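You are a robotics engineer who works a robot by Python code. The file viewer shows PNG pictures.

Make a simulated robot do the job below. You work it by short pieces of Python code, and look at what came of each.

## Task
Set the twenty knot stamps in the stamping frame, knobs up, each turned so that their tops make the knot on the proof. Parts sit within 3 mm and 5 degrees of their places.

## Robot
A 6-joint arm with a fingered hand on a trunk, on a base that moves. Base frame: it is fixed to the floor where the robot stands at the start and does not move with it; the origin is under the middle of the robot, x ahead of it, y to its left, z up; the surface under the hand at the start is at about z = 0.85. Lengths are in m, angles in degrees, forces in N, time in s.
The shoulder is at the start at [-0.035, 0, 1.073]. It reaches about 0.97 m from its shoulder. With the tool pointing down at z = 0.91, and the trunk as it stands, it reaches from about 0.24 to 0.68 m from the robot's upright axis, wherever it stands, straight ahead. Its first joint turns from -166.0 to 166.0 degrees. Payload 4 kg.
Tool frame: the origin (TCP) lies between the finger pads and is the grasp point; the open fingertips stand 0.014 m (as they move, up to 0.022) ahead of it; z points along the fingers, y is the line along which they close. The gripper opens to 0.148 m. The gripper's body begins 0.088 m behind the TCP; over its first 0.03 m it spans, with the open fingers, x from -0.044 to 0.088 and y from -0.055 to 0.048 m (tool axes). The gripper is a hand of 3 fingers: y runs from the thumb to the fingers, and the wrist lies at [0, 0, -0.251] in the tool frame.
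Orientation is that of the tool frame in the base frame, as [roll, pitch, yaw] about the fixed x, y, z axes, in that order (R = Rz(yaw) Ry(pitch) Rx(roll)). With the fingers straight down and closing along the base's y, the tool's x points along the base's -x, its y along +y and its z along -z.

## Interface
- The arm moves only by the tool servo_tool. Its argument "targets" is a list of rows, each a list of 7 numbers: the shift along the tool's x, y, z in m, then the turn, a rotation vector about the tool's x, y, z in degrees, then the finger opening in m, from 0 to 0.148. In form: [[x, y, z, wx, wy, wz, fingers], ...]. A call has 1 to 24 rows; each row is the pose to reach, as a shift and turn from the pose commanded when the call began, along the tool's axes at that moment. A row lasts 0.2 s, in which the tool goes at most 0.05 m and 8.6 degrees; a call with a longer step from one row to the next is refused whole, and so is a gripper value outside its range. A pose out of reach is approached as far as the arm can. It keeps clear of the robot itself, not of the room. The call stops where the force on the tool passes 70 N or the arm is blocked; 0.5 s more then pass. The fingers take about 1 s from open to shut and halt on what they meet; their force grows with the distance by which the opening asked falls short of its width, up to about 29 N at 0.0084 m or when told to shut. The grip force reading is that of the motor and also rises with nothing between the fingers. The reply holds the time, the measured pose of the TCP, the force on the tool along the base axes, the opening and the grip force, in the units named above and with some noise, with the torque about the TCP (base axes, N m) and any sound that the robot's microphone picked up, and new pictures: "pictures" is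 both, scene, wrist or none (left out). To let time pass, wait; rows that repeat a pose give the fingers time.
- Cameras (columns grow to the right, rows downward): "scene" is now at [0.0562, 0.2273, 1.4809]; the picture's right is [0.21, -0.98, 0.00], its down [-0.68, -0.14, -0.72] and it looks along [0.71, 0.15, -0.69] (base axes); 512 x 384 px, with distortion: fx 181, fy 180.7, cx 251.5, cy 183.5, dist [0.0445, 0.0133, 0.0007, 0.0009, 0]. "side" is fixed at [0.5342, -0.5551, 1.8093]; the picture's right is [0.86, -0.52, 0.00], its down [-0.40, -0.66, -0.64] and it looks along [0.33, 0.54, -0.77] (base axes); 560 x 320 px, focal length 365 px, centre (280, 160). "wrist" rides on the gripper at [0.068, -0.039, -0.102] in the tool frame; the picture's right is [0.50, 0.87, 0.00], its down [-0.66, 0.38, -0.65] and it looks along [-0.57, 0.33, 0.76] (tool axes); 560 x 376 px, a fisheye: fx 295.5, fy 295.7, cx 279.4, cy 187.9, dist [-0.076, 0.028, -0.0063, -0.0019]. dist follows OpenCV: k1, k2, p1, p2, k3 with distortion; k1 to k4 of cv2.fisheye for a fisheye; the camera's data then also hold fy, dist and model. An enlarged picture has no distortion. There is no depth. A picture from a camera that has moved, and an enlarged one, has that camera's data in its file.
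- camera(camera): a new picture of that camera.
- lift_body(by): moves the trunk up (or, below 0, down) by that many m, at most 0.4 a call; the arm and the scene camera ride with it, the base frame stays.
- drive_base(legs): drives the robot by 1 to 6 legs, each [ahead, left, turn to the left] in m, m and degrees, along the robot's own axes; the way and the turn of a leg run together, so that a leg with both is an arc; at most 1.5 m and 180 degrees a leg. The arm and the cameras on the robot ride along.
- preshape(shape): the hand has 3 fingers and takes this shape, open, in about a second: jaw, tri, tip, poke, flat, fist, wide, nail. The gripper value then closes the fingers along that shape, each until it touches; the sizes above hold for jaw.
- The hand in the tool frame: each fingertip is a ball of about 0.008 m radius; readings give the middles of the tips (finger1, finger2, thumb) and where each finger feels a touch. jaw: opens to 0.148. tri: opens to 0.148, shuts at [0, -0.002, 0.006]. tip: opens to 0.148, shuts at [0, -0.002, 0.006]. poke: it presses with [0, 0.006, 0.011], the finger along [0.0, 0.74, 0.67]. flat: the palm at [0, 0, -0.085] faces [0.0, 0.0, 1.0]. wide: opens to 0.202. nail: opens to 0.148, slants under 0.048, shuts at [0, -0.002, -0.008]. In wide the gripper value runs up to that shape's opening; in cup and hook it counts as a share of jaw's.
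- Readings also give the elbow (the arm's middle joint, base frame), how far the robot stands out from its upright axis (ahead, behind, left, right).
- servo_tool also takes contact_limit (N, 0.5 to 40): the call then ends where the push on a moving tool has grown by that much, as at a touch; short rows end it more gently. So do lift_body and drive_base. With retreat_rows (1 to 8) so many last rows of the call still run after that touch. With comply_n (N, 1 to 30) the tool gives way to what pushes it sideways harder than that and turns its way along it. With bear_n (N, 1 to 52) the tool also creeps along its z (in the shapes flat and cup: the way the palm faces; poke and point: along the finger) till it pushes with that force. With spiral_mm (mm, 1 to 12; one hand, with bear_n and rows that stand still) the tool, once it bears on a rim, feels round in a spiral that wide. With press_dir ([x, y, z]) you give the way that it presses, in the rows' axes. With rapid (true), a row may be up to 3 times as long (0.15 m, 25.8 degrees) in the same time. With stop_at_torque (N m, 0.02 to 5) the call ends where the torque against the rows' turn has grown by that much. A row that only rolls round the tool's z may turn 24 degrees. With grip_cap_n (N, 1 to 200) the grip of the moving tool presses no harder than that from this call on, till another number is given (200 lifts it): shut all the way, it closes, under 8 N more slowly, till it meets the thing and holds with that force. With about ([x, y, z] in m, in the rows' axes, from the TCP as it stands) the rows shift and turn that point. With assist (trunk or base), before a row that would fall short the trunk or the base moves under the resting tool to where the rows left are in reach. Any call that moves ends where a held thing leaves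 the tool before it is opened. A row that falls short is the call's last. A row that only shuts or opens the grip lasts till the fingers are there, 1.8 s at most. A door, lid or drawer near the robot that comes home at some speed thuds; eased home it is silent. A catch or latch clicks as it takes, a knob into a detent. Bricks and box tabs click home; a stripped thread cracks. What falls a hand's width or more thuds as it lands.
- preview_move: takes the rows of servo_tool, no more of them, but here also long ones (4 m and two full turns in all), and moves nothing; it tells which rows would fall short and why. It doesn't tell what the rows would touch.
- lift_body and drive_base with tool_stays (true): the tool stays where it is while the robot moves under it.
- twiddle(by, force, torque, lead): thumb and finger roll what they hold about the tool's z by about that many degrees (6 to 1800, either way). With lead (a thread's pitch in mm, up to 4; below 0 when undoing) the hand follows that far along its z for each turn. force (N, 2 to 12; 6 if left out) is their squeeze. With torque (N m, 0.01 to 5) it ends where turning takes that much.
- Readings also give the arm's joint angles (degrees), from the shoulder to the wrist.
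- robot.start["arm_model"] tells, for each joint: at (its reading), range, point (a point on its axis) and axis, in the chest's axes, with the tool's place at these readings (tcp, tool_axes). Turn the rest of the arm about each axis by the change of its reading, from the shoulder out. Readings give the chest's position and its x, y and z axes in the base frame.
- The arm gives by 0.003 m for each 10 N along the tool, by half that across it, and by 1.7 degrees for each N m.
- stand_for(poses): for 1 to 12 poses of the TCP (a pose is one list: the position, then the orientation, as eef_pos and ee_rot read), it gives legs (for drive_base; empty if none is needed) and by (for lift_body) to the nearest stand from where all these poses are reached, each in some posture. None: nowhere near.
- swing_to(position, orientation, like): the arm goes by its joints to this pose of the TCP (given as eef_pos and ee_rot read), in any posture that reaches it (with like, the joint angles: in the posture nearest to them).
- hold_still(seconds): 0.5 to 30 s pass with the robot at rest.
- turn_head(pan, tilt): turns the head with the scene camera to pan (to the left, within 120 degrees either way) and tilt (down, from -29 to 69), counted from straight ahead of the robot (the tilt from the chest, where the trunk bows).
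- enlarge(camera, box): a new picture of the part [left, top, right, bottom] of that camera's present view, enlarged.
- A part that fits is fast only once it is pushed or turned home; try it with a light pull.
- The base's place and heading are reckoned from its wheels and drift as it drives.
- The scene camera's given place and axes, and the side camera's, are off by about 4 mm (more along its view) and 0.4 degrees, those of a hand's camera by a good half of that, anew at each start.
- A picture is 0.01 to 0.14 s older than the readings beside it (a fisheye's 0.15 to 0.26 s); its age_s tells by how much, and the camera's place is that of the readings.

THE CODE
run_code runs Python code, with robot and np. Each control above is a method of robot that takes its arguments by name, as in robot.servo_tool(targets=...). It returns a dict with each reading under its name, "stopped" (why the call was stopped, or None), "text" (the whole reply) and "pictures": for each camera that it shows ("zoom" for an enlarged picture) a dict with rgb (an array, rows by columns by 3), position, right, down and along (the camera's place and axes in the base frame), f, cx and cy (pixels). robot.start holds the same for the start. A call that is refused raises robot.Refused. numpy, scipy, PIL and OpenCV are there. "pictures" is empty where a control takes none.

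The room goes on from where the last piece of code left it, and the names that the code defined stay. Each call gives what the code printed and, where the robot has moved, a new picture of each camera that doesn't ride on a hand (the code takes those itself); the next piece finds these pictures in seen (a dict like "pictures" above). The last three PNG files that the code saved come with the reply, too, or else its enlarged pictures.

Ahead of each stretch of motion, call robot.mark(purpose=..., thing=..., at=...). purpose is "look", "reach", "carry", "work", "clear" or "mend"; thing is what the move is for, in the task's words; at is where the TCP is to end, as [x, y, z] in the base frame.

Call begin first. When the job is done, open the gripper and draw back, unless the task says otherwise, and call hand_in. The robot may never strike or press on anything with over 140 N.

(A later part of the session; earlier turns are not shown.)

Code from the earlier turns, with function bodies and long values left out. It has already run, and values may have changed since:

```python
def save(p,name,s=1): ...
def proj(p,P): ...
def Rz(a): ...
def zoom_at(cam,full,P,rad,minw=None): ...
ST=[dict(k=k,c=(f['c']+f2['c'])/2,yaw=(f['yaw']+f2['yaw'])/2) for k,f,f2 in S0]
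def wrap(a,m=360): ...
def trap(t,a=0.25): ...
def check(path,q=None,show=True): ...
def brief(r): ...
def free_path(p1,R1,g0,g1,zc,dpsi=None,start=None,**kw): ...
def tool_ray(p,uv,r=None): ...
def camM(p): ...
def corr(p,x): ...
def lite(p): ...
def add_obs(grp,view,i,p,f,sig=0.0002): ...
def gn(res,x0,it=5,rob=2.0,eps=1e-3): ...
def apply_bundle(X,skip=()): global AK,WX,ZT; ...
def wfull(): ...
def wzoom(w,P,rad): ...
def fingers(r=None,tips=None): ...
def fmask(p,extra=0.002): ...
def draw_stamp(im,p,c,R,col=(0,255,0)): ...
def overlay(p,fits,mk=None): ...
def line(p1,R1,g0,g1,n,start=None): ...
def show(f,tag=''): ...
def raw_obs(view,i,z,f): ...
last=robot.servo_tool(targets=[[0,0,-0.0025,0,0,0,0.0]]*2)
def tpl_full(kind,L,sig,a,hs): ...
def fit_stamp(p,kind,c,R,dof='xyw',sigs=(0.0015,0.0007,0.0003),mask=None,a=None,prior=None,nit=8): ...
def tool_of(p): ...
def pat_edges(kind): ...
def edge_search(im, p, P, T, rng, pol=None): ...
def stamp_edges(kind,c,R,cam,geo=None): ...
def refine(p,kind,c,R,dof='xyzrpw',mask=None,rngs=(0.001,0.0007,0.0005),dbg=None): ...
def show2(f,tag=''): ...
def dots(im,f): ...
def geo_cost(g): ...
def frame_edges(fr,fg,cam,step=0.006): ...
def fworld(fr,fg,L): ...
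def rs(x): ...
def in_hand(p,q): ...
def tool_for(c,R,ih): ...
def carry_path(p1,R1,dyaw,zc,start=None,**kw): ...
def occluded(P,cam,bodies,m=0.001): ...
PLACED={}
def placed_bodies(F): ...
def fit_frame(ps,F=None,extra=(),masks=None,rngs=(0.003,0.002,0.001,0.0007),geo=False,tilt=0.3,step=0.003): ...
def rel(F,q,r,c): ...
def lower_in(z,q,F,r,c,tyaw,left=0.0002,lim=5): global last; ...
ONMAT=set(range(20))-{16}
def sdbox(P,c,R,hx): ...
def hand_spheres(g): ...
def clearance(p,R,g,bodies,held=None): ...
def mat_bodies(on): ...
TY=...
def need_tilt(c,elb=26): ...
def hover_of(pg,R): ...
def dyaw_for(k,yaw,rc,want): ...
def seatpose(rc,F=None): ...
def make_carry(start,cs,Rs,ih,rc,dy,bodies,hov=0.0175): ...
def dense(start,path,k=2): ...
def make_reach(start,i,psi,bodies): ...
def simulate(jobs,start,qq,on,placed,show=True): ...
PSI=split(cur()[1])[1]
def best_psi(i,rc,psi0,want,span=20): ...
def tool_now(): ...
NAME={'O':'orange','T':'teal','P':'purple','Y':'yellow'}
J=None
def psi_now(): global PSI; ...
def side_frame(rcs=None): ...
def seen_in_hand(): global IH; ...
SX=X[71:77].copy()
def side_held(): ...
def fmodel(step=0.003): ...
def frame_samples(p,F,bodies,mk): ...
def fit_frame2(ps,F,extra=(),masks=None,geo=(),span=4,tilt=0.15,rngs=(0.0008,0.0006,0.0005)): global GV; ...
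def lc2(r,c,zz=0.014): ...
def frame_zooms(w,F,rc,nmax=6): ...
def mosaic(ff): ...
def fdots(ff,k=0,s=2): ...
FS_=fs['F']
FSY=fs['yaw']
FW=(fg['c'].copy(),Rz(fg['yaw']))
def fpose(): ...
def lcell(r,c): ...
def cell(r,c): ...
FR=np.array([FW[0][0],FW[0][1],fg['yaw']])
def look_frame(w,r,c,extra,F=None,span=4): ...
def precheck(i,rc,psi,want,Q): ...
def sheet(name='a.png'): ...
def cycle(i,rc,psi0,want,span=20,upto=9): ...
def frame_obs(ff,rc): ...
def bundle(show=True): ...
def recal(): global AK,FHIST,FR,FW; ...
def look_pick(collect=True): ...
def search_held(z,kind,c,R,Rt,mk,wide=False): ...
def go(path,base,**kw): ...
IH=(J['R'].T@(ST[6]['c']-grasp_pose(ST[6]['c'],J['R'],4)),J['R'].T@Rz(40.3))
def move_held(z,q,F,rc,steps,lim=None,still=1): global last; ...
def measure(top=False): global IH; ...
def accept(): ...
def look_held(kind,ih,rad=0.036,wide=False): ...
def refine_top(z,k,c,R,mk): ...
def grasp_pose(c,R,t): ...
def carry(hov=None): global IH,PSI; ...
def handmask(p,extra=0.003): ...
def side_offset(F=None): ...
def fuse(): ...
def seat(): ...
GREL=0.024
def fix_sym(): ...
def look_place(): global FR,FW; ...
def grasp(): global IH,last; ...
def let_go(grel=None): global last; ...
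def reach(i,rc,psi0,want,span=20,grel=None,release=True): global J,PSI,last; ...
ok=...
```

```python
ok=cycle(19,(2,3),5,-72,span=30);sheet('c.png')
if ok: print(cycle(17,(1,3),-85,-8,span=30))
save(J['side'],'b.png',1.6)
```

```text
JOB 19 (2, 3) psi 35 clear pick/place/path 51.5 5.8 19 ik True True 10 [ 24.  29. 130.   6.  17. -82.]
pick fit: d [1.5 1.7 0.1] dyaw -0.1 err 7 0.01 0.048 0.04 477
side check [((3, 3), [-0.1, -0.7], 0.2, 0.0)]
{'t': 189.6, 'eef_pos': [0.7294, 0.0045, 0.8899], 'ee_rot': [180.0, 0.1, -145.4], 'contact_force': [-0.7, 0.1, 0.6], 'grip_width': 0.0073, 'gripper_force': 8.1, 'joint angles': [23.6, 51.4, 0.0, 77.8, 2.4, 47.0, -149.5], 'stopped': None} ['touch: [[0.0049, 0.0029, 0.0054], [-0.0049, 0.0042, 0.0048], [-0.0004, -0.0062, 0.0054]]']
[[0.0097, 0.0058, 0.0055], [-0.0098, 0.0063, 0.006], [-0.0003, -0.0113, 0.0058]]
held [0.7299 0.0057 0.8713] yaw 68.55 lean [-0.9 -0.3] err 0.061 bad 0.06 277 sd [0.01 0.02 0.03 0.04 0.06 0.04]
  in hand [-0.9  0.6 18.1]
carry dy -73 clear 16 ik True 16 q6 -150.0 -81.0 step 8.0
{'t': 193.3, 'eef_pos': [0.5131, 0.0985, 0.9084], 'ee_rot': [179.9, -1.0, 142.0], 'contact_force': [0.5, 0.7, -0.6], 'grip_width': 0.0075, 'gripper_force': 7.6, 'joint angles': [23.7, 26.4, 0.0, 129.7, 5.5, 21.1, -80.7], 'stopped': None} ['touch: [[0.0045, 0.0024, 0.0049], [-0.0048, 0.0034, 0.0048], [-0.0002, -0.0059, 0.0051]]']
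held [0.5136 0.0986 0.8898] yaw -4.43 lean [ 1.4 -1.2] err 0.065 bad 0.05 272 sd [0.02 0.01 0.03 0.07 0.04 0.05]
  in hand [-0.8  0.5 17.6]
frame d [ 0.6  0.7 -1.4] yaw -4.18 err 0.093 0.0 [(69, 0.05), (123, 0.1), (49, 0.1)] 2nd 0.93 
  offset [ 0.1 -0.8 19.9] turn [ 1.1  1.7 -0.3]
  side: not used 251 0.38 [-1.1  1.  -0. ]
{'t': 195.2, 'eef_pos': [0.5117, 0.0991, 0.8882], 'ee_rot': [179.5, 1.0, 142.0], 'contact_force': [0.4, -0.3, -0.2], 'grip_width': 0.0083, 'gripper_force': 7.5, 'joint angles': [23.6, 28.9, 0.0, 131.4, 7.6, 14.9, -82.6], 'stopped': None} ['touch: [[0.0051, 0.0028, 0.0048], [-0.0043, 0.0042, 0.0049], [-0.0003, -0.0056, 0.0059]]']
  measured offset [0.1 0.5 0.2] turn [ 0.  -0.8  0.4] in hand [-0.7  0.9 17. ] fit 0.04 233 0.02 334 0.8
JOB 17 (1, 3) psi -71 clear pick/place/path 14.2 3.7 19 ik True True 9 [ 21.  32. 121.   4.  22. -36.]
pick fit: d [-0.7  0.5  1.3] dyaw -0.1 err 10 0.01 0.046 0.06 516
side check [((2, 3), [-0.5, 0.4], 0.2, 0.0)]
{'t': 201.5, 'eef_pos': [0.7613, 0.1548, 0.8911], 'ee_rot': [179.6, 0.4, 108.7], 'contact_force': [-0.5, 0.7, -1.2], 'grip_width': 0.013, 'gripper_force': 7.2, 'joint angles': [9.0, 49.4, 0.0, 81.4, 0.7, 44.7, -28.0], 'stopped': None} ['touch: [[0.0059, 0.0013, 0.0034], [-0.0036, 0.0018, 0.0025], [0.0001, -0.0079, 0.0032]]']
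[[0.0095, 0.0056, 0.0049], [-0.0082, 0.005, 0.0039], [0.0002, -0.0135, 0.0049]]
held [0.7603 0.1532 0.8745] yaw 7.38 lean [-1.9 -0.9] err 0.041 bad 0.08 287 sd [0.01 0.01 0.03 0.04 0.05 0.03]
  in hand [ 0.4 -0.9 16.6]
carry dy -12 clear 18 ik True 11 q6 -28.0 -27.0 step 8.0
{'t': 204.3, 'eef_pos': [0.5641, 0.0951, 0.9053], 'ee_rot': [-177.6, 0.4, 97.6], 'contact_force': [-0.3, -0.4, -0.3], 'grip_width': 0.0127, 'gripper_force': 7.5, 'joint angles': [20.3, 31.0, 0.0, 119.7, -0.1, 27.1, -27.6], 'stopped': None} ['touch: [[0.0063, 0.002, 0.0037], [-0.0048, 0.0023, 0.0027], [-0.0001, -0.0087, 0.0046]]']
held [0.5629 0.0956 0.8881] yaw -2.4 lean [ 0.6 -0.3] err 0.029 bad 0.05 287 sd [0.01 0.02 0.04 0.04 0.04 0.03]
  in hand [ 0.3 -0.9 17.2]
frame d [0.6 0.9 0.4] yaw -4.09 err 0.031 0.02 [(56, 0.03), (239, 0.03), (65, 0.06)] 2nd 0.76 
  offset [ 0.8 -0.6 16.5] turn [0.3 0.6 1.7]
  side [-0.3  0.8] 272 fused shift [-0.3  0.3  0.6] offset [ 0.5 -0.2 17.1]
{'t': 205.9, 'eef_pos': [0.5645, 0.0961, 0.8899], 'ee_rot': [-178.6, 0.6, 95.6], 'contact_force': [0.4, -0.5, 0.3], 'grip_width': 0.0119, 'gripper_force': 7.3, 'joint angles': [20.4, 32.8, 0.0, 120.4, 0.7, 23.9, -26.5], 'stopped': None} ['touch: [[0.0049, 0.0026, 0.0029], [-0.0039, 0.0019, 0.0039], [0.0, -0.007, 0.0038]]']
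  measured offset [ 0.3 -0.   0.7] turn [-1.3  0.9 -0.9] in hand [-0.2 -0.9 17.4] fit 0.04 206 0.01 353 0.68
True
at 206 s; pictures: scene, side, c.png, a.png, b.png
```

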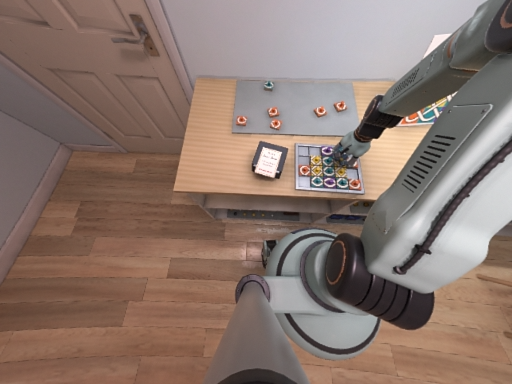

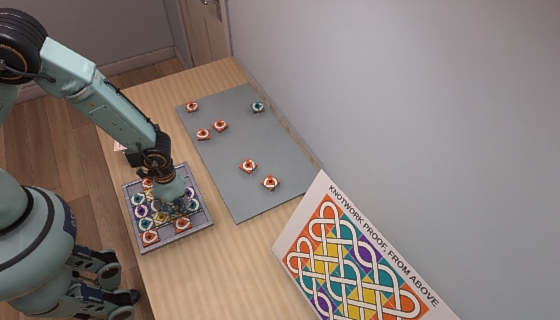

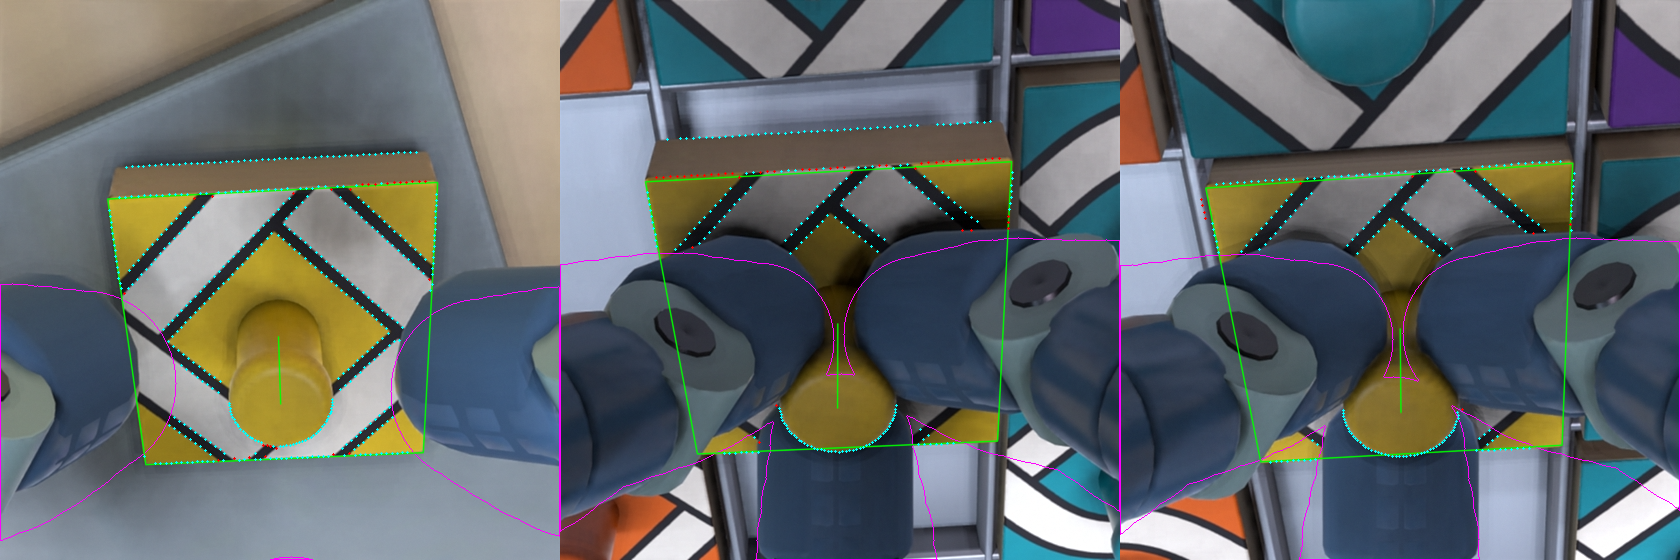

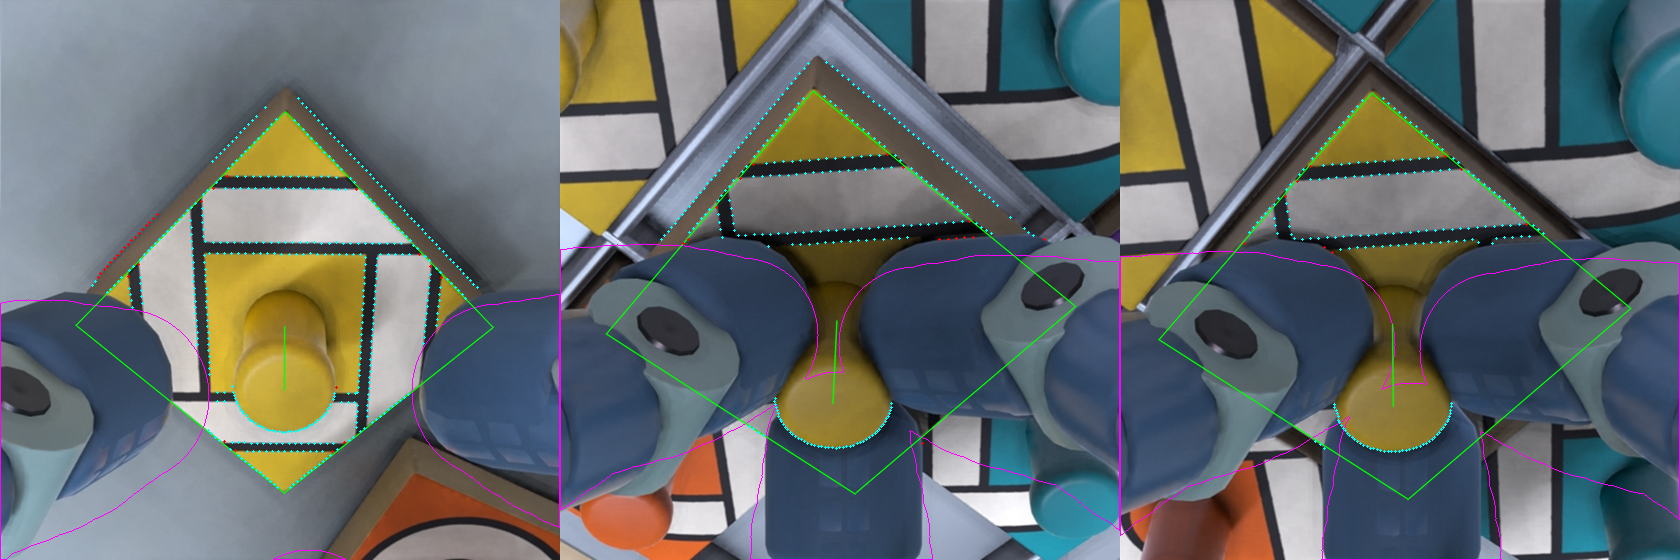

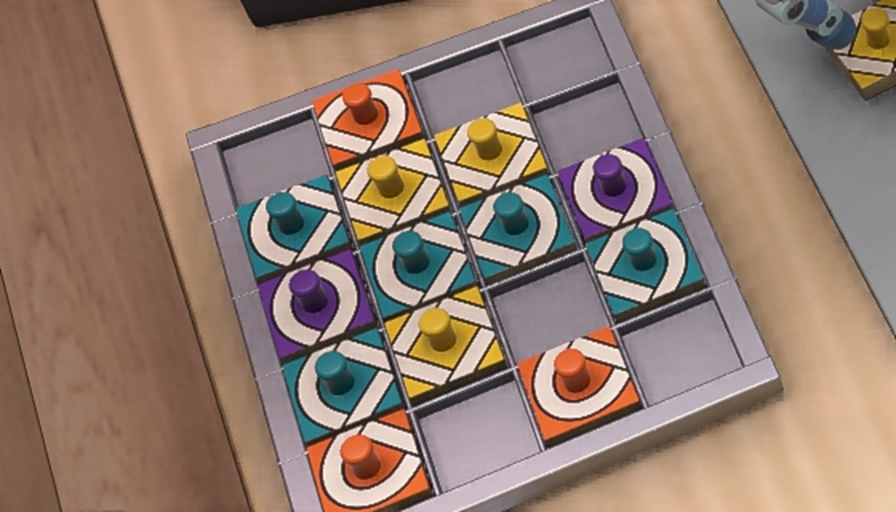

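```python
def side_frame(rcs=None):
    sd=corr(robot.camera(camera='side')['pictures']['side'],SX);zf=corr(zoom_at('side',sd,cell(1.5,2),0.15),SX);out=[]
    for rc in PLACED:
        if rcs is not None and rc not in rcs and 'off' in PLACED[rc]: continue
        c=FS_[0]+FS_[1]@lcell(*rc);zz=corr(zoom_at('side',sd,c,0.05),SX);k=PLACED[rc]['k']
        f=fit_stamp(zz,k,c,FS_[1]@Rz(TY[rc]),sigs=(0.001,0.0005),nit=5);d=FS_[1].T@(f['c']-c)*1e3
        if f['bad']<0.04: PLACED[rc]['off']=d*1e-3*[1,1,0]+[0.0001,0.0002,0]
        out.append((rc,d[:2].round(1).tolist(),round(wrap(f['yaw']-FSY-TY[rc]),1),round(f['bad'],2)))
    print('side check',out);return zf
def by_stamps(w,F,extra,nmax=5):
    cand=[]
    for rc,v in PLACED.items():
        c=F[0]+F[1]@(lcell(*rc)+v.get('off',0));u=proj(w,c)[0]
        if 60<u[0]<500 and 30<u[1]<300: cand.append((np.linalg.norm(c-w['position']),rc,c))
    A=np.diag([0,0,1/1.5**2]);b=np.zeros(3);n=0
    for _,rc,c in sorted(cand,key=lambda a:a[0])[:8]:
        zz=wzoom(w,c,0.036);mk=fmask(zz,0.002);R=F[1]@Rz(TY[rc]);oth=list(extra)+[(F[0]+F[1]@lcell(*r),F[1]) for r in PLACED if r!=rc]
        def m2(P,uv,sig): return mk(P,uv,sig)&(((P-c)@R)[:,2]>-0.005)&~occluded(P+[0,0,0.001],zz['position'],oth)
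        try:
            f=fit_stamp(zz,PLACED[rc]['k'],c,R,mask=m2,sigs=(0.0012,0.0005),nit=4)
            if f['n']<3500 or f['bad']>0.08: continue
        except Exception: continue
        u=(c-zz['position']);u/=np.linalg.norm(u);M=(np.eye(3)-np.outer(u,u))/0.35**2;A+=M;b+=M@(f['c']-c)*1e3;n+=1
        if n>=nmax: break
    return (np.linalg.solve(A,b) if n>=2 else None),n
def look_frame(w,r,c,extra,F=None,span=4):
    F=F or FW;pz=frame_zooms(w,F,(r,c));ms=[fmask(p,0.002) for p in pz];ff=fit_frame2(pz,F,extra,ms,span=span)
    d,n=by_stamps(w,ff['F'],extra);print('  seated stamps say frame is off by',None if d is None else d.round(1),n)
    if d is not None and np.linalg.norm(d[:2])>1.0:
        f2=fit_frame2(pz,(ff['c']+d*1e-3,FW[1]),extra,ms,span=0.5);print('  refit moved',((f2['c']-ff['c'])*1e3).round(1),round(f2['err'],3),round(f2['bad'],2),f2['n']);f2['second']=0.;ff=f2
    return ff
print(cycle(1,(0,1),-141,188,span=12));save(J['side'],'b.png',1.6)
```

```text
JOB 1 (0, 1) psi -135 clear pick/place/path 35.7 8.1 18 ik True True 16 [   3.   47.   92.   -9.   62. -139.]
pick fit: d [-2.   0.   1.3] dyaw -0.2 err 6 0.0 0.036 0.02 486
side check [((2, 0), [-0.5, 0.1], 0.1, 0.0), ((1, 4), [0.3, -0.3], 0.0, 0.0), ((1, 1), [0.6, -0.7], 0.1, 0.0), ((2, 1), [-0.3, -0.8], 0.2, 0.0), ((3, 4), [-0.1, 0.2], -0.3, 0.0), ((3, 2), [-0.6, -0.2], 0.2, 0.0), ((0, 2), [0.3, -0.7], 0.1, 0.0), ((2, 2), [-0.7, -0.5], 0.2, 0.0), ((0, 3), [-0.3, 0.4], 0.1, 0.0), ((1, 2), [-0.5, -0.7], 0.2, 0.0), ((3, 1), [-0.4, 0.2], 0.2, 0.0), ((3, 3), [-0.1, -0.7], 0.2, 0.0), ((2, 3), [-0.6, 0.4], 0.2, 0.0), ((1, 3), [0.0, 0.4], 0.2, 0.0)]
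{'t': 213.1, 'eef_pos': [0.9851, 0.3747, 0.8901], 'ee_rot': [164.0, -20.7, 47.9], 'contact_force': [-0.5, -0.1, 2.6], 'grip_width': 0.0209, 'gripper_force': 6.0, 'joint angles': [-8.8, 75.7, 0.0, 29.7, -0.9, 44.6, 54.3], 'stopped': None} ['touch: [[0.0064, 0.0032, 0.0024], [-0.0061, 0.0023, 0.003], [-0.0042, -0.0142, 0.0113]]']
[[0.0104, 0.0067, 0.003], [-0.0112, 0.0074, 0.0032], [0.0, -0.0149, 0.0035]]
held [0.9869 0.3738 0.8707] yaw 167.26 lean [ 0.2 -0.3] err 0.042 bad 0.06 317 sd [0.01 0.01 0.03 0.04 0.05 0.03]
  in hand [-6.3 -3.9 17.9]
carry dy 189 clear 22 ik True 35 q6 -141.0 54.0 step 12.0
{'t': 220.9, 'eef_pos': [0.6166, 0.1906, 0.914], 'ee_rot': [163.7, -20.3, -123.7], 'contact_force': [0.4, -0.1, -0.4], 'grip_width': 0.0176, 'gripper_force': 5.1, 'joint angles': [2.9, 44.3, 0.0, 93.0, -8.7, 63.5, -140.4], 'stopped': None} ['touch: [[0.0054, 0.0022, 0.0026], [-0.0054, 0.0027, 0.0027], [-0.0012, -0.0064, 0.0038]]']
held [0.6152 0.1888 0.894 ] yaw -4.47 lean [2.3 0.3] err 0.045 bad 0.03 302 sd [0.01 0.01 0.03 0.04 0.05 0.03]
  in hand [-6.2 -3.9 18.6]
  seated stamps say frame is off by [-0.3  0.  -0.1] 5
frame d [ 0.1 -1.8 -0.3] yaw -3.98 err 0.052 0.02 [(20, 0.09), (116, 0.05), (38, 0.04)] 2nd 0.93 
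  offset [-1.7  1.8 23. ] turn [-0.4  2.4 -0.5]
  side [0.3 0.1] 233 fused shift [ 0.2 -0.2  0.4] offset [-1.5  1.6 23.4]
{'t': 222.7, 'eef_pos': [0.6169, 0.1886, 0.8903], 'ee_rot': [165.5, -19.0, -123.7], 'contact_force': [-0.3, -1.1, -0.7], 'grip_width': 0.0177, 'gripper_force': 4.9, 'joint angles': [2.8, 45.5, 0.0, 94.9, -9.4, 58.1, -140.0], 'stopped': None} ['touch: [[0.0052, 0.0025, 0.0032], [-0.0061, 0.0028, 0.0029], [-0.0013, -0.0067, 0.0034]]']
  seated stamps say frame is off by [-0.3  0.  -0. ] 5
  measured offset [-0.8  1.2 -0.2] turn [-1.7  0.2 -0.1] in hand [-5.8 -4.1 18.5] fit 0.02 249 0.01 183 1.0
True
at 223 s; pictures: scene, side, a.png, b.png
```

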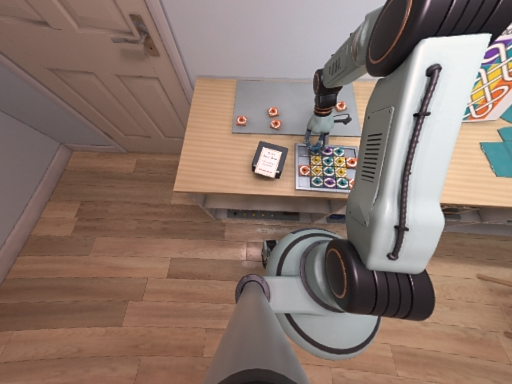

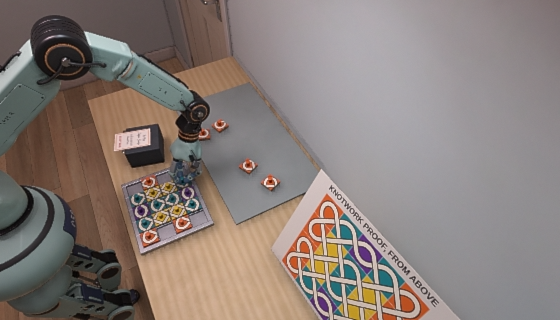

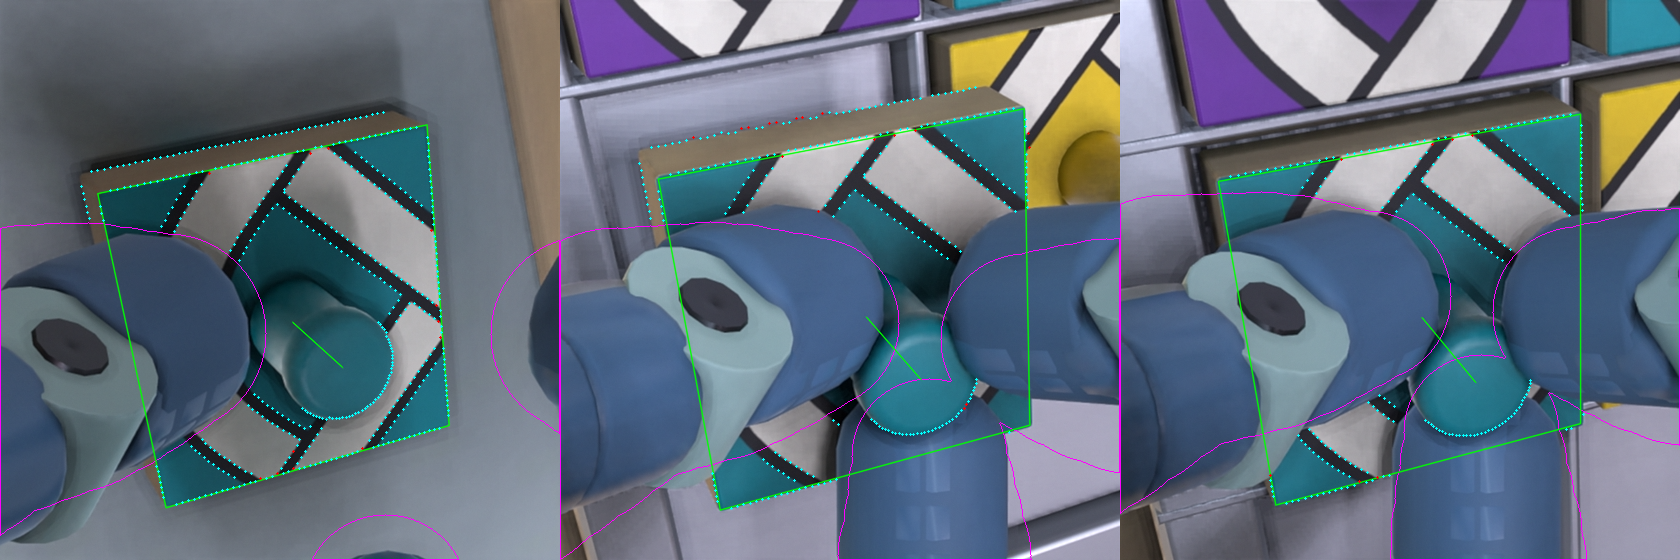

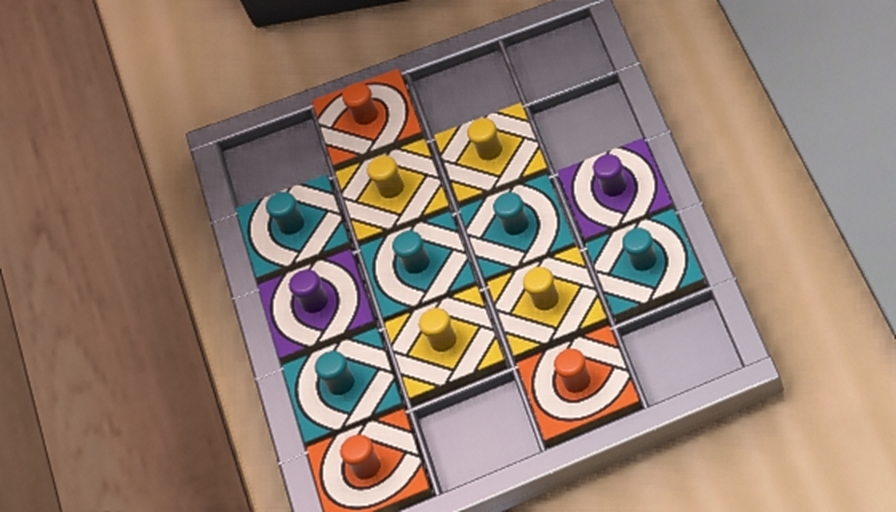

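```python
def look_frame(w,r,c,extra,F=None,span=4):
    F=F or FW;pz=frame_zooms(w,F,(r,c));ms=[fmask(p,0.002) for p in pz]
    d0,n0=by_stamps(w,F,extra)
    if d0 is not None and n0>=3: F=(F[0]+d0*1e-3,F[1]);span=1.5
    ff=fit_frame2(pz,F,extra,ms,span=span) if span>2 else fit_frame2(pz,F,extra,ms,span=2.0)
    d,n=by_stamps(w,ff['F'],extra);print('  seated stamps: first',None if d0 is None else d0.round(1),'then',None if d is None else d.round(1),n,'frame pts',ff['n'])
    if d is not None and n>=3 and (ff['n']<300 or np.linalg.norm(d[:2])>1.0):
        ff['c']=ff['c']+d*1e-3*(0.6 if np.linalg.norm(d[:2])<1 else 1);ff['F']=(ff['c'],ff['R']);ff['n']=max(ff['n'],150)
    return ff
ok=cycle(11,(3,0),20,-26,span=30);sheet('c.png')
if ok: print(cycle(10,(0,0),-15,-22,span=30))
save(J['side'],'b.png',1.6)
```

```text
JOB 11 (3, 0) psi 50 clear pick/place/path 42.4 5.9 19 ik True True 8 [   0.   25.  142.   -0.    9. -114.]
pick fit: d [-1.1  1.4 -0.1] dyaw -0.2 err 7 0.0 0.045 0.02 515
side check [((0, 1), [-0.4, 0.2], 0.1, 0.0)]
{'t': 228.5, 'eef_pos': [0.8253, 0.1419, 0.8913], 'ee_rot': [-179.9, -0.1, -130.3], 'contact_force': [0.9, 0.5, 0.4], 'grip_width': 0.0161, 'gripper_force': 7.7, 'joint angles': [9.2, 59.3, 0.0, 59.8, 0.6, 56.7, -149.1], 'stopped': None} ['touch: [[0.0063, 0.0029, 0.003], [-0.0067, 0.0027, 0.0027], [-0.0002, -0.0084, 0.003]]']
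[[0.0097, 0.0064, 0.0037], [-0.0114, 0.0059, 0.0042], [-0.0002, -0.0135, 0.0056]]
held [0.8269 0.1407 0.8721] yaw 111.88 lean [ 0.4 -1. ] err 0.032 bad 0.04 297 sd [0.01 0.02 0.03 0.04 0.05 0.03]
  in hand [-0.7 -0.5 18.7]
carry dy -26 clear 16 ik True 15 q6 -149.0 -104.0 step 12.0
{'t': 232.0, 'eef_pos': [0.474, 0.2486, 0.907], 'ee_rot': [-179.0, -0.5, -155.8], 'contact_force': [0.4, 0.8, -0.6], 'grip_width': 0.0159, 'gripper_force': 7.9, 'joint angles': [-1.2, 21.3, 0.0, 142.6, -5.3, 12.1, -107.7], 'stopped': None} ['touch: [[0.0061, 0.0017, 0.0011], [-0.0059, 0.0031, 0.0022], [0.0003, -0.0071, 0.0034]]']
held [0.4746 0.2483 0.8896] yaw 88.27 lean [1.9 1.5] err 0.05 bad 0.05 280 sd [0.01 0.01 0.03 0.05 0.04 0.03]
  in hand [-0.2 -1.  18.3]
  seated stamps: first [0.7 0.2 0.3] then [ 0.1  0.1 -0.2] 5 frame pts 296
frame d [0.5 0.2 0.4] yaw -4.11 err 0.029 0.02 [(11, 0.03), (237, 0.03), (48, 0.02)] 2nd 0.87 
  offset [-1.4  0.8 17.9] turn [-1.6  1.8  2.4]
  side [-0.1  0. ] 261 fused shift [-0.  -0.   0.1] offset [-1.4  0.8 18. ]
{'t': 233.3, 'eef_pos': [0.4758, 0.2466, 0.9021], 'ee_rot': [-179.4, 2.1, -158.3], 'contact_force': [0.7, -0.1, 0.4], 'grip_width': 0.0161, 'gripper_force': 7.7, 'joint angles': [0.3, 21.7, 0.0, 144.3, 2.3, 7.6, -114.0], 'stopped': None} ['touch: [[0.0061, 0.0022, 0.0024], [-0.0061, 0.0032, 0.0032], [0.0007, -0.0077, 0.003]]']
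  seated stamps: first [ 0.7 -1.   0.9] then [ 0.4  0.1 -0.2] 5 frame pts 289
  measured offset [ 0.2 -1.  12.5] turn [-0.8 -0.4 -0.8] in hand [ 0.  -1.1 17.9] fit 0.08 325 0.04 289 0.93
  side [-0.5 -0. ] 257 fused shift [-0.3 -0.3  0.5] offset [-0.1 -1.4 13. ]
{'t': 234.7, 'eef_pos': [0.4759, 0.2474, 0.8891], 'ee_rot': [179.4, 2.0, -158.0], 'contact_force': [-0.8, -0.6, 1.4], 'grip_width': 0.0164, 'gripper_force': 8.0, 'joint angles': [0.9, 24.5, 0.0, 143.6, 12.8, 6.2, -125.5], 'stopped': None} ['touch: [[0.0062, 0.0026, 0.0021], [-0.0063, 0.0031, 0.0026], [-0.0004, -0.0086, 0.0031]]']
  seated stamps: first [ 0.9 -1.8 -0.9] then [ 0.5  0.1 -0.3] 5 frame pts 310
  measured offset [0.7 0.9 0.5] turn [-0.4  1.4  0.3] in hand [ 0.3 -1.1 17.6] fit 0.05 237 0.02 310 0.95
JOB 10 (0, 0) psi -25 clear pick/place/path 117.8 7.9 19 ik True True 14 [  1.  35. 115.   0.  26. -45.]
pick fit: d [-1.7  2.8  1.7] dyaw -0.2 err 7 0.03 0.053 0.06 557
side check [((3, 0), [-0.1, 0.1], 0.2, 0.01)]
{'t': 242.7, 'eef_pos': [0.8556, 0.0461, 0.8891], 'ee_rot': [-179.8, 0.3, 154.8], 'contact_force': [0.0, -0.3, 0.5], 'grip_width': 0.0125, 'gripper_force': 7.3, 'joint angles': [16.5, 72.5, 0.0, 32.7, 1.1, 70.7, -81.5], 'stopped': None} ['touch: [[0.0038, 0.0003, 0.004], [-0.0055, 0.0022, 0.0039], [-0.0006, -0.0073, 0.0042]]']
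[[0.0083, 0.0049, 0.0038], [-0.0096, 0.0063, 0.0054], [0.0003, -0.0131, 0.0046]]
held [0.8577 0.0428 0.8732] yaw 20.34 lean [ 1.2 -2.3] err 0.044 bad 0.08 252 sd [0.02 0.01 0.03 0.05 0.04 0.03]
  in hand [-1.7 -0.9 16. ]
carry dy -24 clear 18 ik True 14 q6 -82.0 -34.0 step 15.0
{'t': 246.0, 'eef_pos': [0.6205, 0.2394, 0.9046], 'ee_rot': [-178.2, 2.1, 130.3], 'contact_force': [0.2, -0.3, -0.3], 'grip_width': 0.0124, 'gripper_force': 7.5, 'joint angles': [-0.6, 32.5, 0.0, 115.8, -6.2, 27.6, -33.9], 'stopped': None} ['touch: [[0.0027, 0.0007, 0.0041], [-0.0062, 0.0036, 0.0046], [-0.0015, -0.0082, 0.0041]]']
held [0.6205 0.2365 0.8881] yaw -4.17 lean [-0.3  1.2] err 0.062 bad 0.1 249 sd [0.02 0.02 0.03 0.05 0.04 0.03]
  in hand [-2.1 -1.1 16.2]
  seated stamps: first [-0.5 -1.  -0.1] then [-0.1 -0.  -0. ] 5 frame pts 368
frame d [-0.3 -1.1 -0.2] yaw -4.12 err 0.046 0.01 [(72, 0.02), (265, 0.05), (31, 0.03)] 2nd 0.67 
  offset [ 0.3  0.8 17.2] turn [-1.1 -0.5 -0.1]
  side [0.  0.5] 249 fused shift [-0.1  0.1  0.3] offset [ 0.3  0.9 17.5]
{'t': 247.8, 'eef_pos': [0.6201, 0.2394, 0.8881], 'ee_rot': [-178.5, 1.2, 130.2], 'contact_force': [0.6, -1.0, 0.6], 'grip_width': 0.0128, 'gripper_force': 7.7, 'joint angles': [-0.1, 34.7, 0.0, 115.4, -4.2, 26.1, -36.2], 'stopped': None} ['touch: [[0.0033, 0.0008, 0.0041], [-0.006, 0.0009, 0.0042], [-0.0014, -0.0077, 0.0046]]']
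  seated stamps: first [-1.7 -1.2 -0.9] then [-0.2  0.2  0.3] 4 frame pts 294
  measured offset [-0.3  0.5  3.5] turn [0.5 0.8 0.1] in hand [-2.5 -1.5 15.5] fit 0.09 194 0.02 294 0.76
HALT at stage 4
False
at 248 s; pictures: scene, side, c.png, a.png, b.png
```

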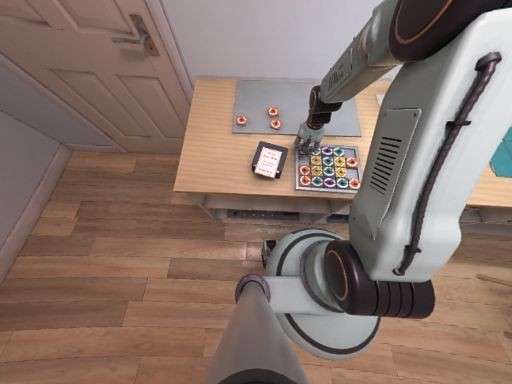

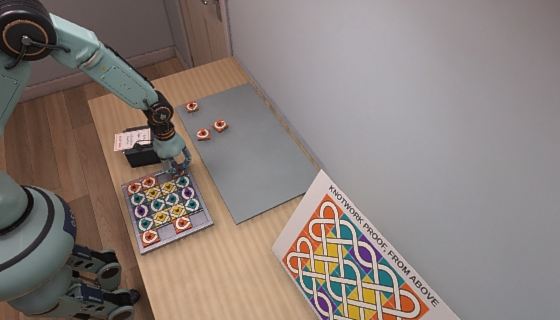

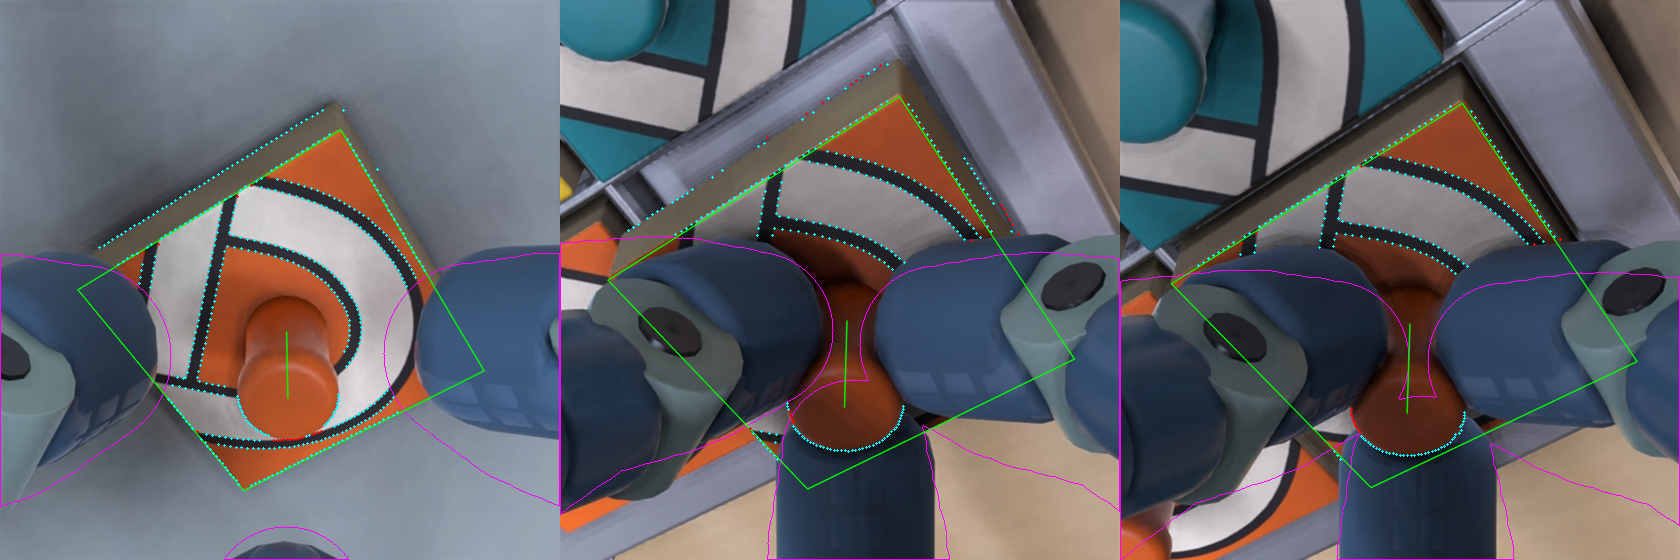

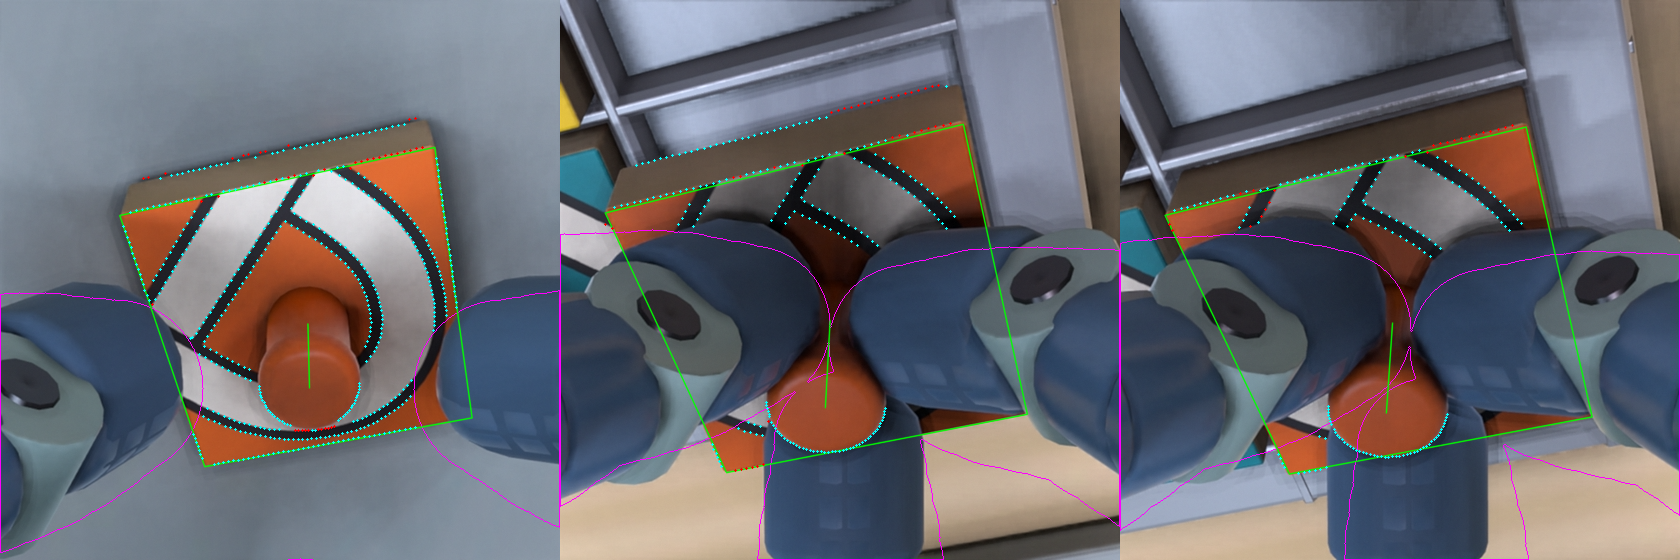

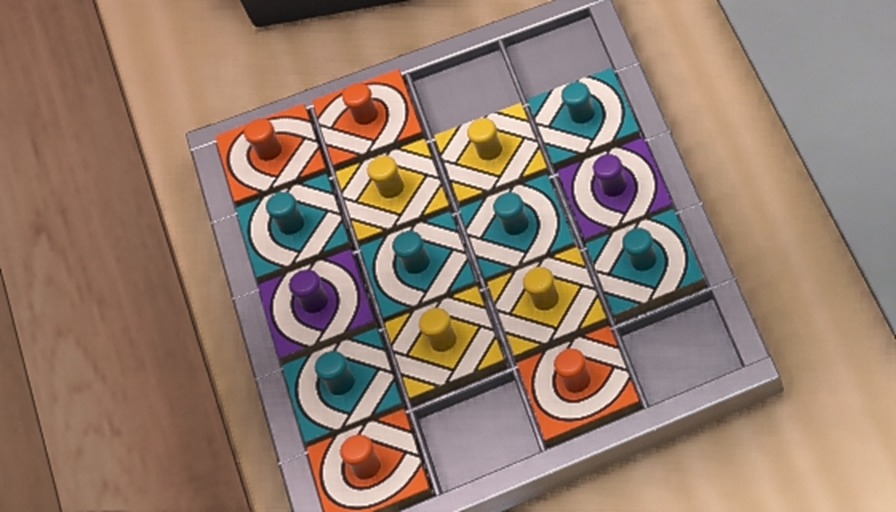

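```python
rc=J['rc'];PLACED[rc]=dict(k='O',c=lcell(*rc),c2=lcell(*rc),yaw=TY[rc],i=J['i']);J['rel'][0][2]=0.003
print(cycle(13,(1,0),-45,3,span=30));save(J['side'],'b.png',1.6)
```

```text
JOB 13 (1, 0) psi -67 clear pick/place/path 85.3 6.1 15 ik True True 12 [  1.  31. 125.   0.  20. -27.]
pick fit: d [-0.2 -1.1  0.8] dyaw -0.3 err 8 0.01 0.042 0.01 599
side check [((0, 0), [-0.4, 0.2], 0.1, 0.01)]
{'t': 255.0, 'eef_pos': [0.7753, 0.5073, 0.8873], 'ee_rot': [179.9, -0.2, 113.3], 'contact_force': [0.1, -0.7, 0.6], 'grip_width': 0.0156, 'gripper_force': 7.3, 'joint angles': [-23.1, 59.2, 0.0, 61.4, -1.9, 55.4, 1.1], 'stopped': None} ['touch: [[0.0054, 0.0019, 0.0047], [-0.0049, 0.0018, 0.004], [0.0004, -0.0068, 0.0047]]']
[[0.0102, 0.0052, 0.0037], [-0.0108, 0.0054, 0.0038], [0.0004, -0.0128, 0.0052]]
held [0.7765 0.5061 0.8721] yaw 85.19 lean [-0.6 -0.4] err 0.036 bad 0.01 286 sd [0.01 0.01 0.03 0.04 0.04 0.03]
  in hand [-0.4 -0.8 15.2]
carry dy 1 clear 10 ik True 14 q6 -24.0 1.0 step 11.0
{'t': 258.3, 'eef_pos': [0.5705, 0.2411, 0.9043], 'ee_rot': [-179.6, -0.2, 113.8], 'contact_force': [-0.4, -0.3, 0.0], 'grip_width': 0.0155, 'gripper_force': 7.6, 'joint angles': [0.7, 28.8, 0.0, 124.8, 0.1, 22.8, -24.5], 'stopped': None} ['touch: [[0.0046, 0.0023, 0.0043], [-0.0051, 0.0019, 0.0033], [-0.0005, -0.0068, 0.0041]]']
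held [0.5698 0.241  0.8888] yaw 86.52 lean [-0.7 -1.6] err 0.045 bad 0.16 305 sd [0.01 0.01 0.03 0.04 0.04 0.03]
  in hand [-0.3 -0.6 15. ]
numpy/_core/fromnumeric.py:3860: RuntimeWarning: Mean of empty slice.
  return _methods._mean(a, axis=axis, dtype=dtype,
numpy/_core/_methods.py:144: RuntimeWarning: invalid value encountered in scalar divide
  ret = ret.dtype.type(ret / rcount)
code44:57: RuntimeWarning: Mean of empty slice.
  return dict(F=F,c=F[0],R=F[1],yaw=float(np.degrees(np.arctan2(F[1][1,0],F[1][0,0]))),err=float(np.median(abs(r))),bad=float((abs(r)>.4).mean()),n=int(ok.sum()),sd=np.sqrt(np.diag(np.linalg.pinv(Jm.T@Jm))),gv=gv,D=D,second=sc_,
  seated stamps: first [-0.7 -1.2  0.3] then None 0 frame pts 0
frame d [-1.43065237e+07 -1.99637683e+08 -1.60290800e+05] yaw 32.43 err nan nan [None, None, None] 2nd 0.87 
  offset [1.19126318e+08 1.60837817e+08 1.60308400e+05] turn [  1.3  -1.1 -35.9]
HALT at stage 3
False
at 258 s; pictures: scene, side, a.png, b.png
```

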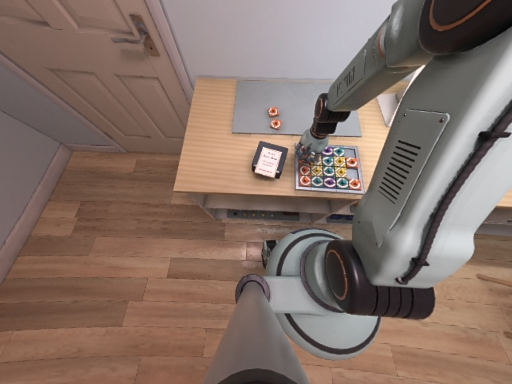

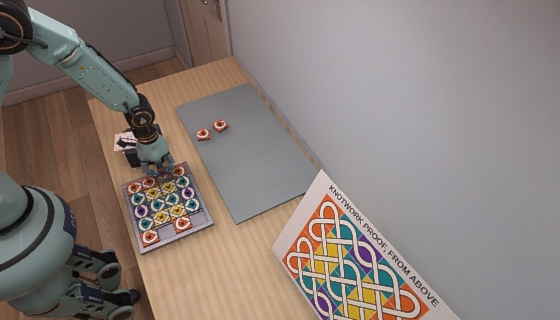

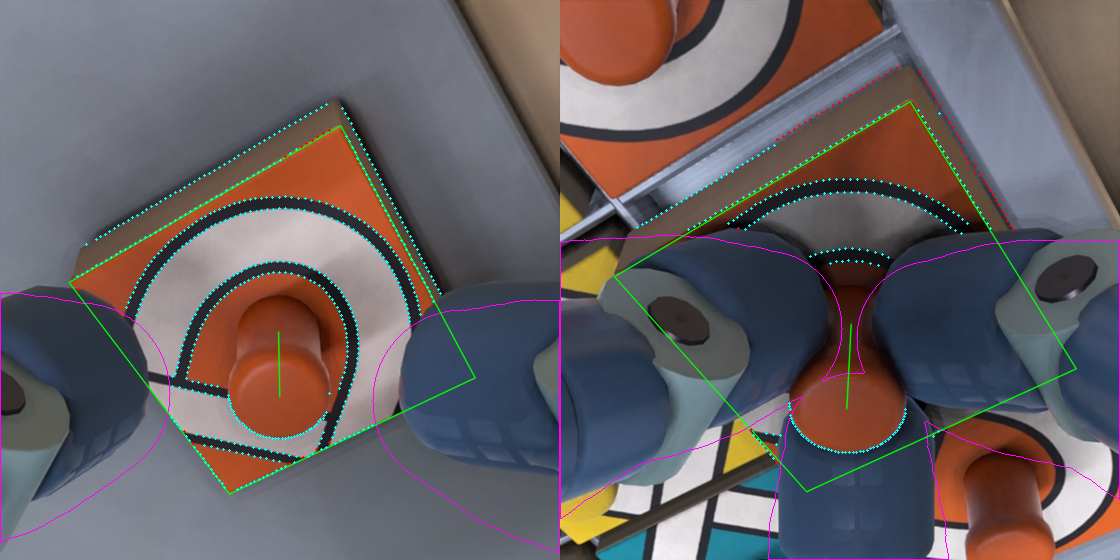

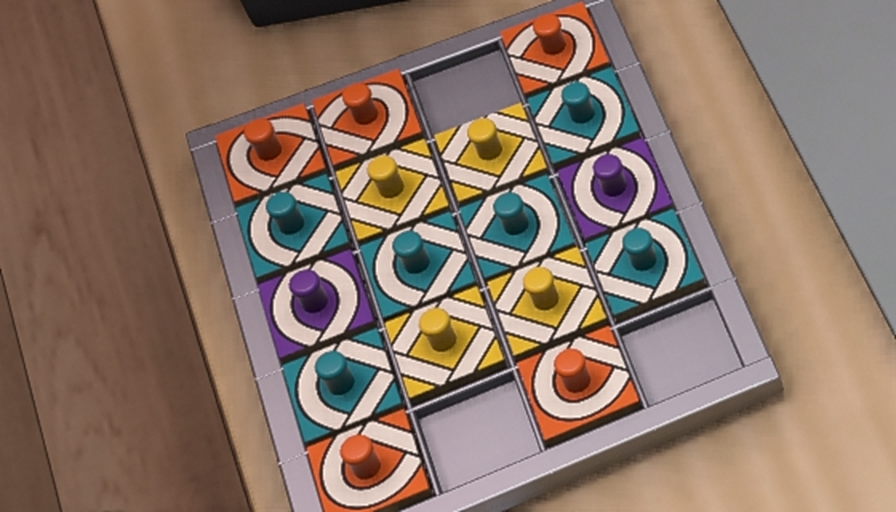

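```python
def look_frame(w,r,c,extra,F=None,span=4):
    F=F or FW;d0,n0=by_stamps(w,F,extra);assert d0 is not None
    F=(F[0]+d0*1e-3,F[1]);d,n=by_stamps(w,F,extra,nmax=6);F=(F[0]+d*1e-3,F[1]);print('  seated stamps: first',d0.round(1),'then',d.round(1),n)
    return dict(F=F,c=F[0],R=F[1],yaw=FR[2],err=0.05,bad=0. if n>=3 and np.linalg.norm(d)<1 else 1.,n=200,byG=None,second=0.)
def frame_obs(ff,rc): pass
ok=measure() and seat();print(ok);sheet()
```

```text
seated stamps: first [-0.7 -1.2  0.3] then [0.  0.  0.1] 6
  measured offset [-1.8  2.  17.3] turn [ 1.9 -0.7  0.7] in hand [-0.2 -0.5 14.9] fit 0.14 305 0.0 200 0.0
  side: not used 245 0.27 [-0.8  0.5 -0. ]
{'t': 259.6, 'eef_pos': [0.5725, 0.2406, 0.8988], 'ee_rot': [-178.3, 1.5, 113.4], 'contact_force': [0.2, 0.2, -0.2], 'grip_width': 0.0155, 'gripper_force': 7.7, 'joint angles': [-0.3, 29.8, 0.0, 123.9, -5.4, 23.3, -17.8], 'stopped': None} ['touch: [[0.0051, 0.0028, 0.0039], [-0.0047, 0.0017, 0.0045], [0.0004, -0.0072, 0.004]]']
  seated stamps: first [-1.3 -0.5  0.4] then [-0.  0.  0.] 6
  measured offset [ 0.6 -0.3 12.7] turn [-0.9  0.3 -0. ] in hand [-0.4 -0.7 15.1] fit 0.09 293 0.0 200 0.0
  side [-0.2  0.4] 242 fused shift [-0.2  0.1  0.3] offset [ 0.4 -0.2 13. ]
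{'t': 261.1, 'eef_pos': [0.5714, 0.2395, 0.8858], 'ee_rot': [-178.5, 0.7, 113.3], 'contact_force': [0.4, 0.2, 1.9], 'grip_width': 0.0155, 'gripper_force': 7.6, 'joint angles': [0.2, 31.7, 0.0, 123.9, -3.4, 21.3, -20.1], 'stopped': None} ['touch: [[0.0056, 0.002, 0.0044], [-0.0051, 0.0023, 0.0043], [0.0002, -0.0071, 0.0044]]']
  seated stamps: first [ 0.1 -0.8 -0.7] then [-0.  -0.1 -0.1] 6
  measured offset [-0.3 -0.1 -0.4] turn [0.3 0.5 0.2] in hand [-0.3 -0.6 15. ] fit 0.0 222 0.0 200 0.0
True
at 261 s; pictures: scene, side, a.png
```

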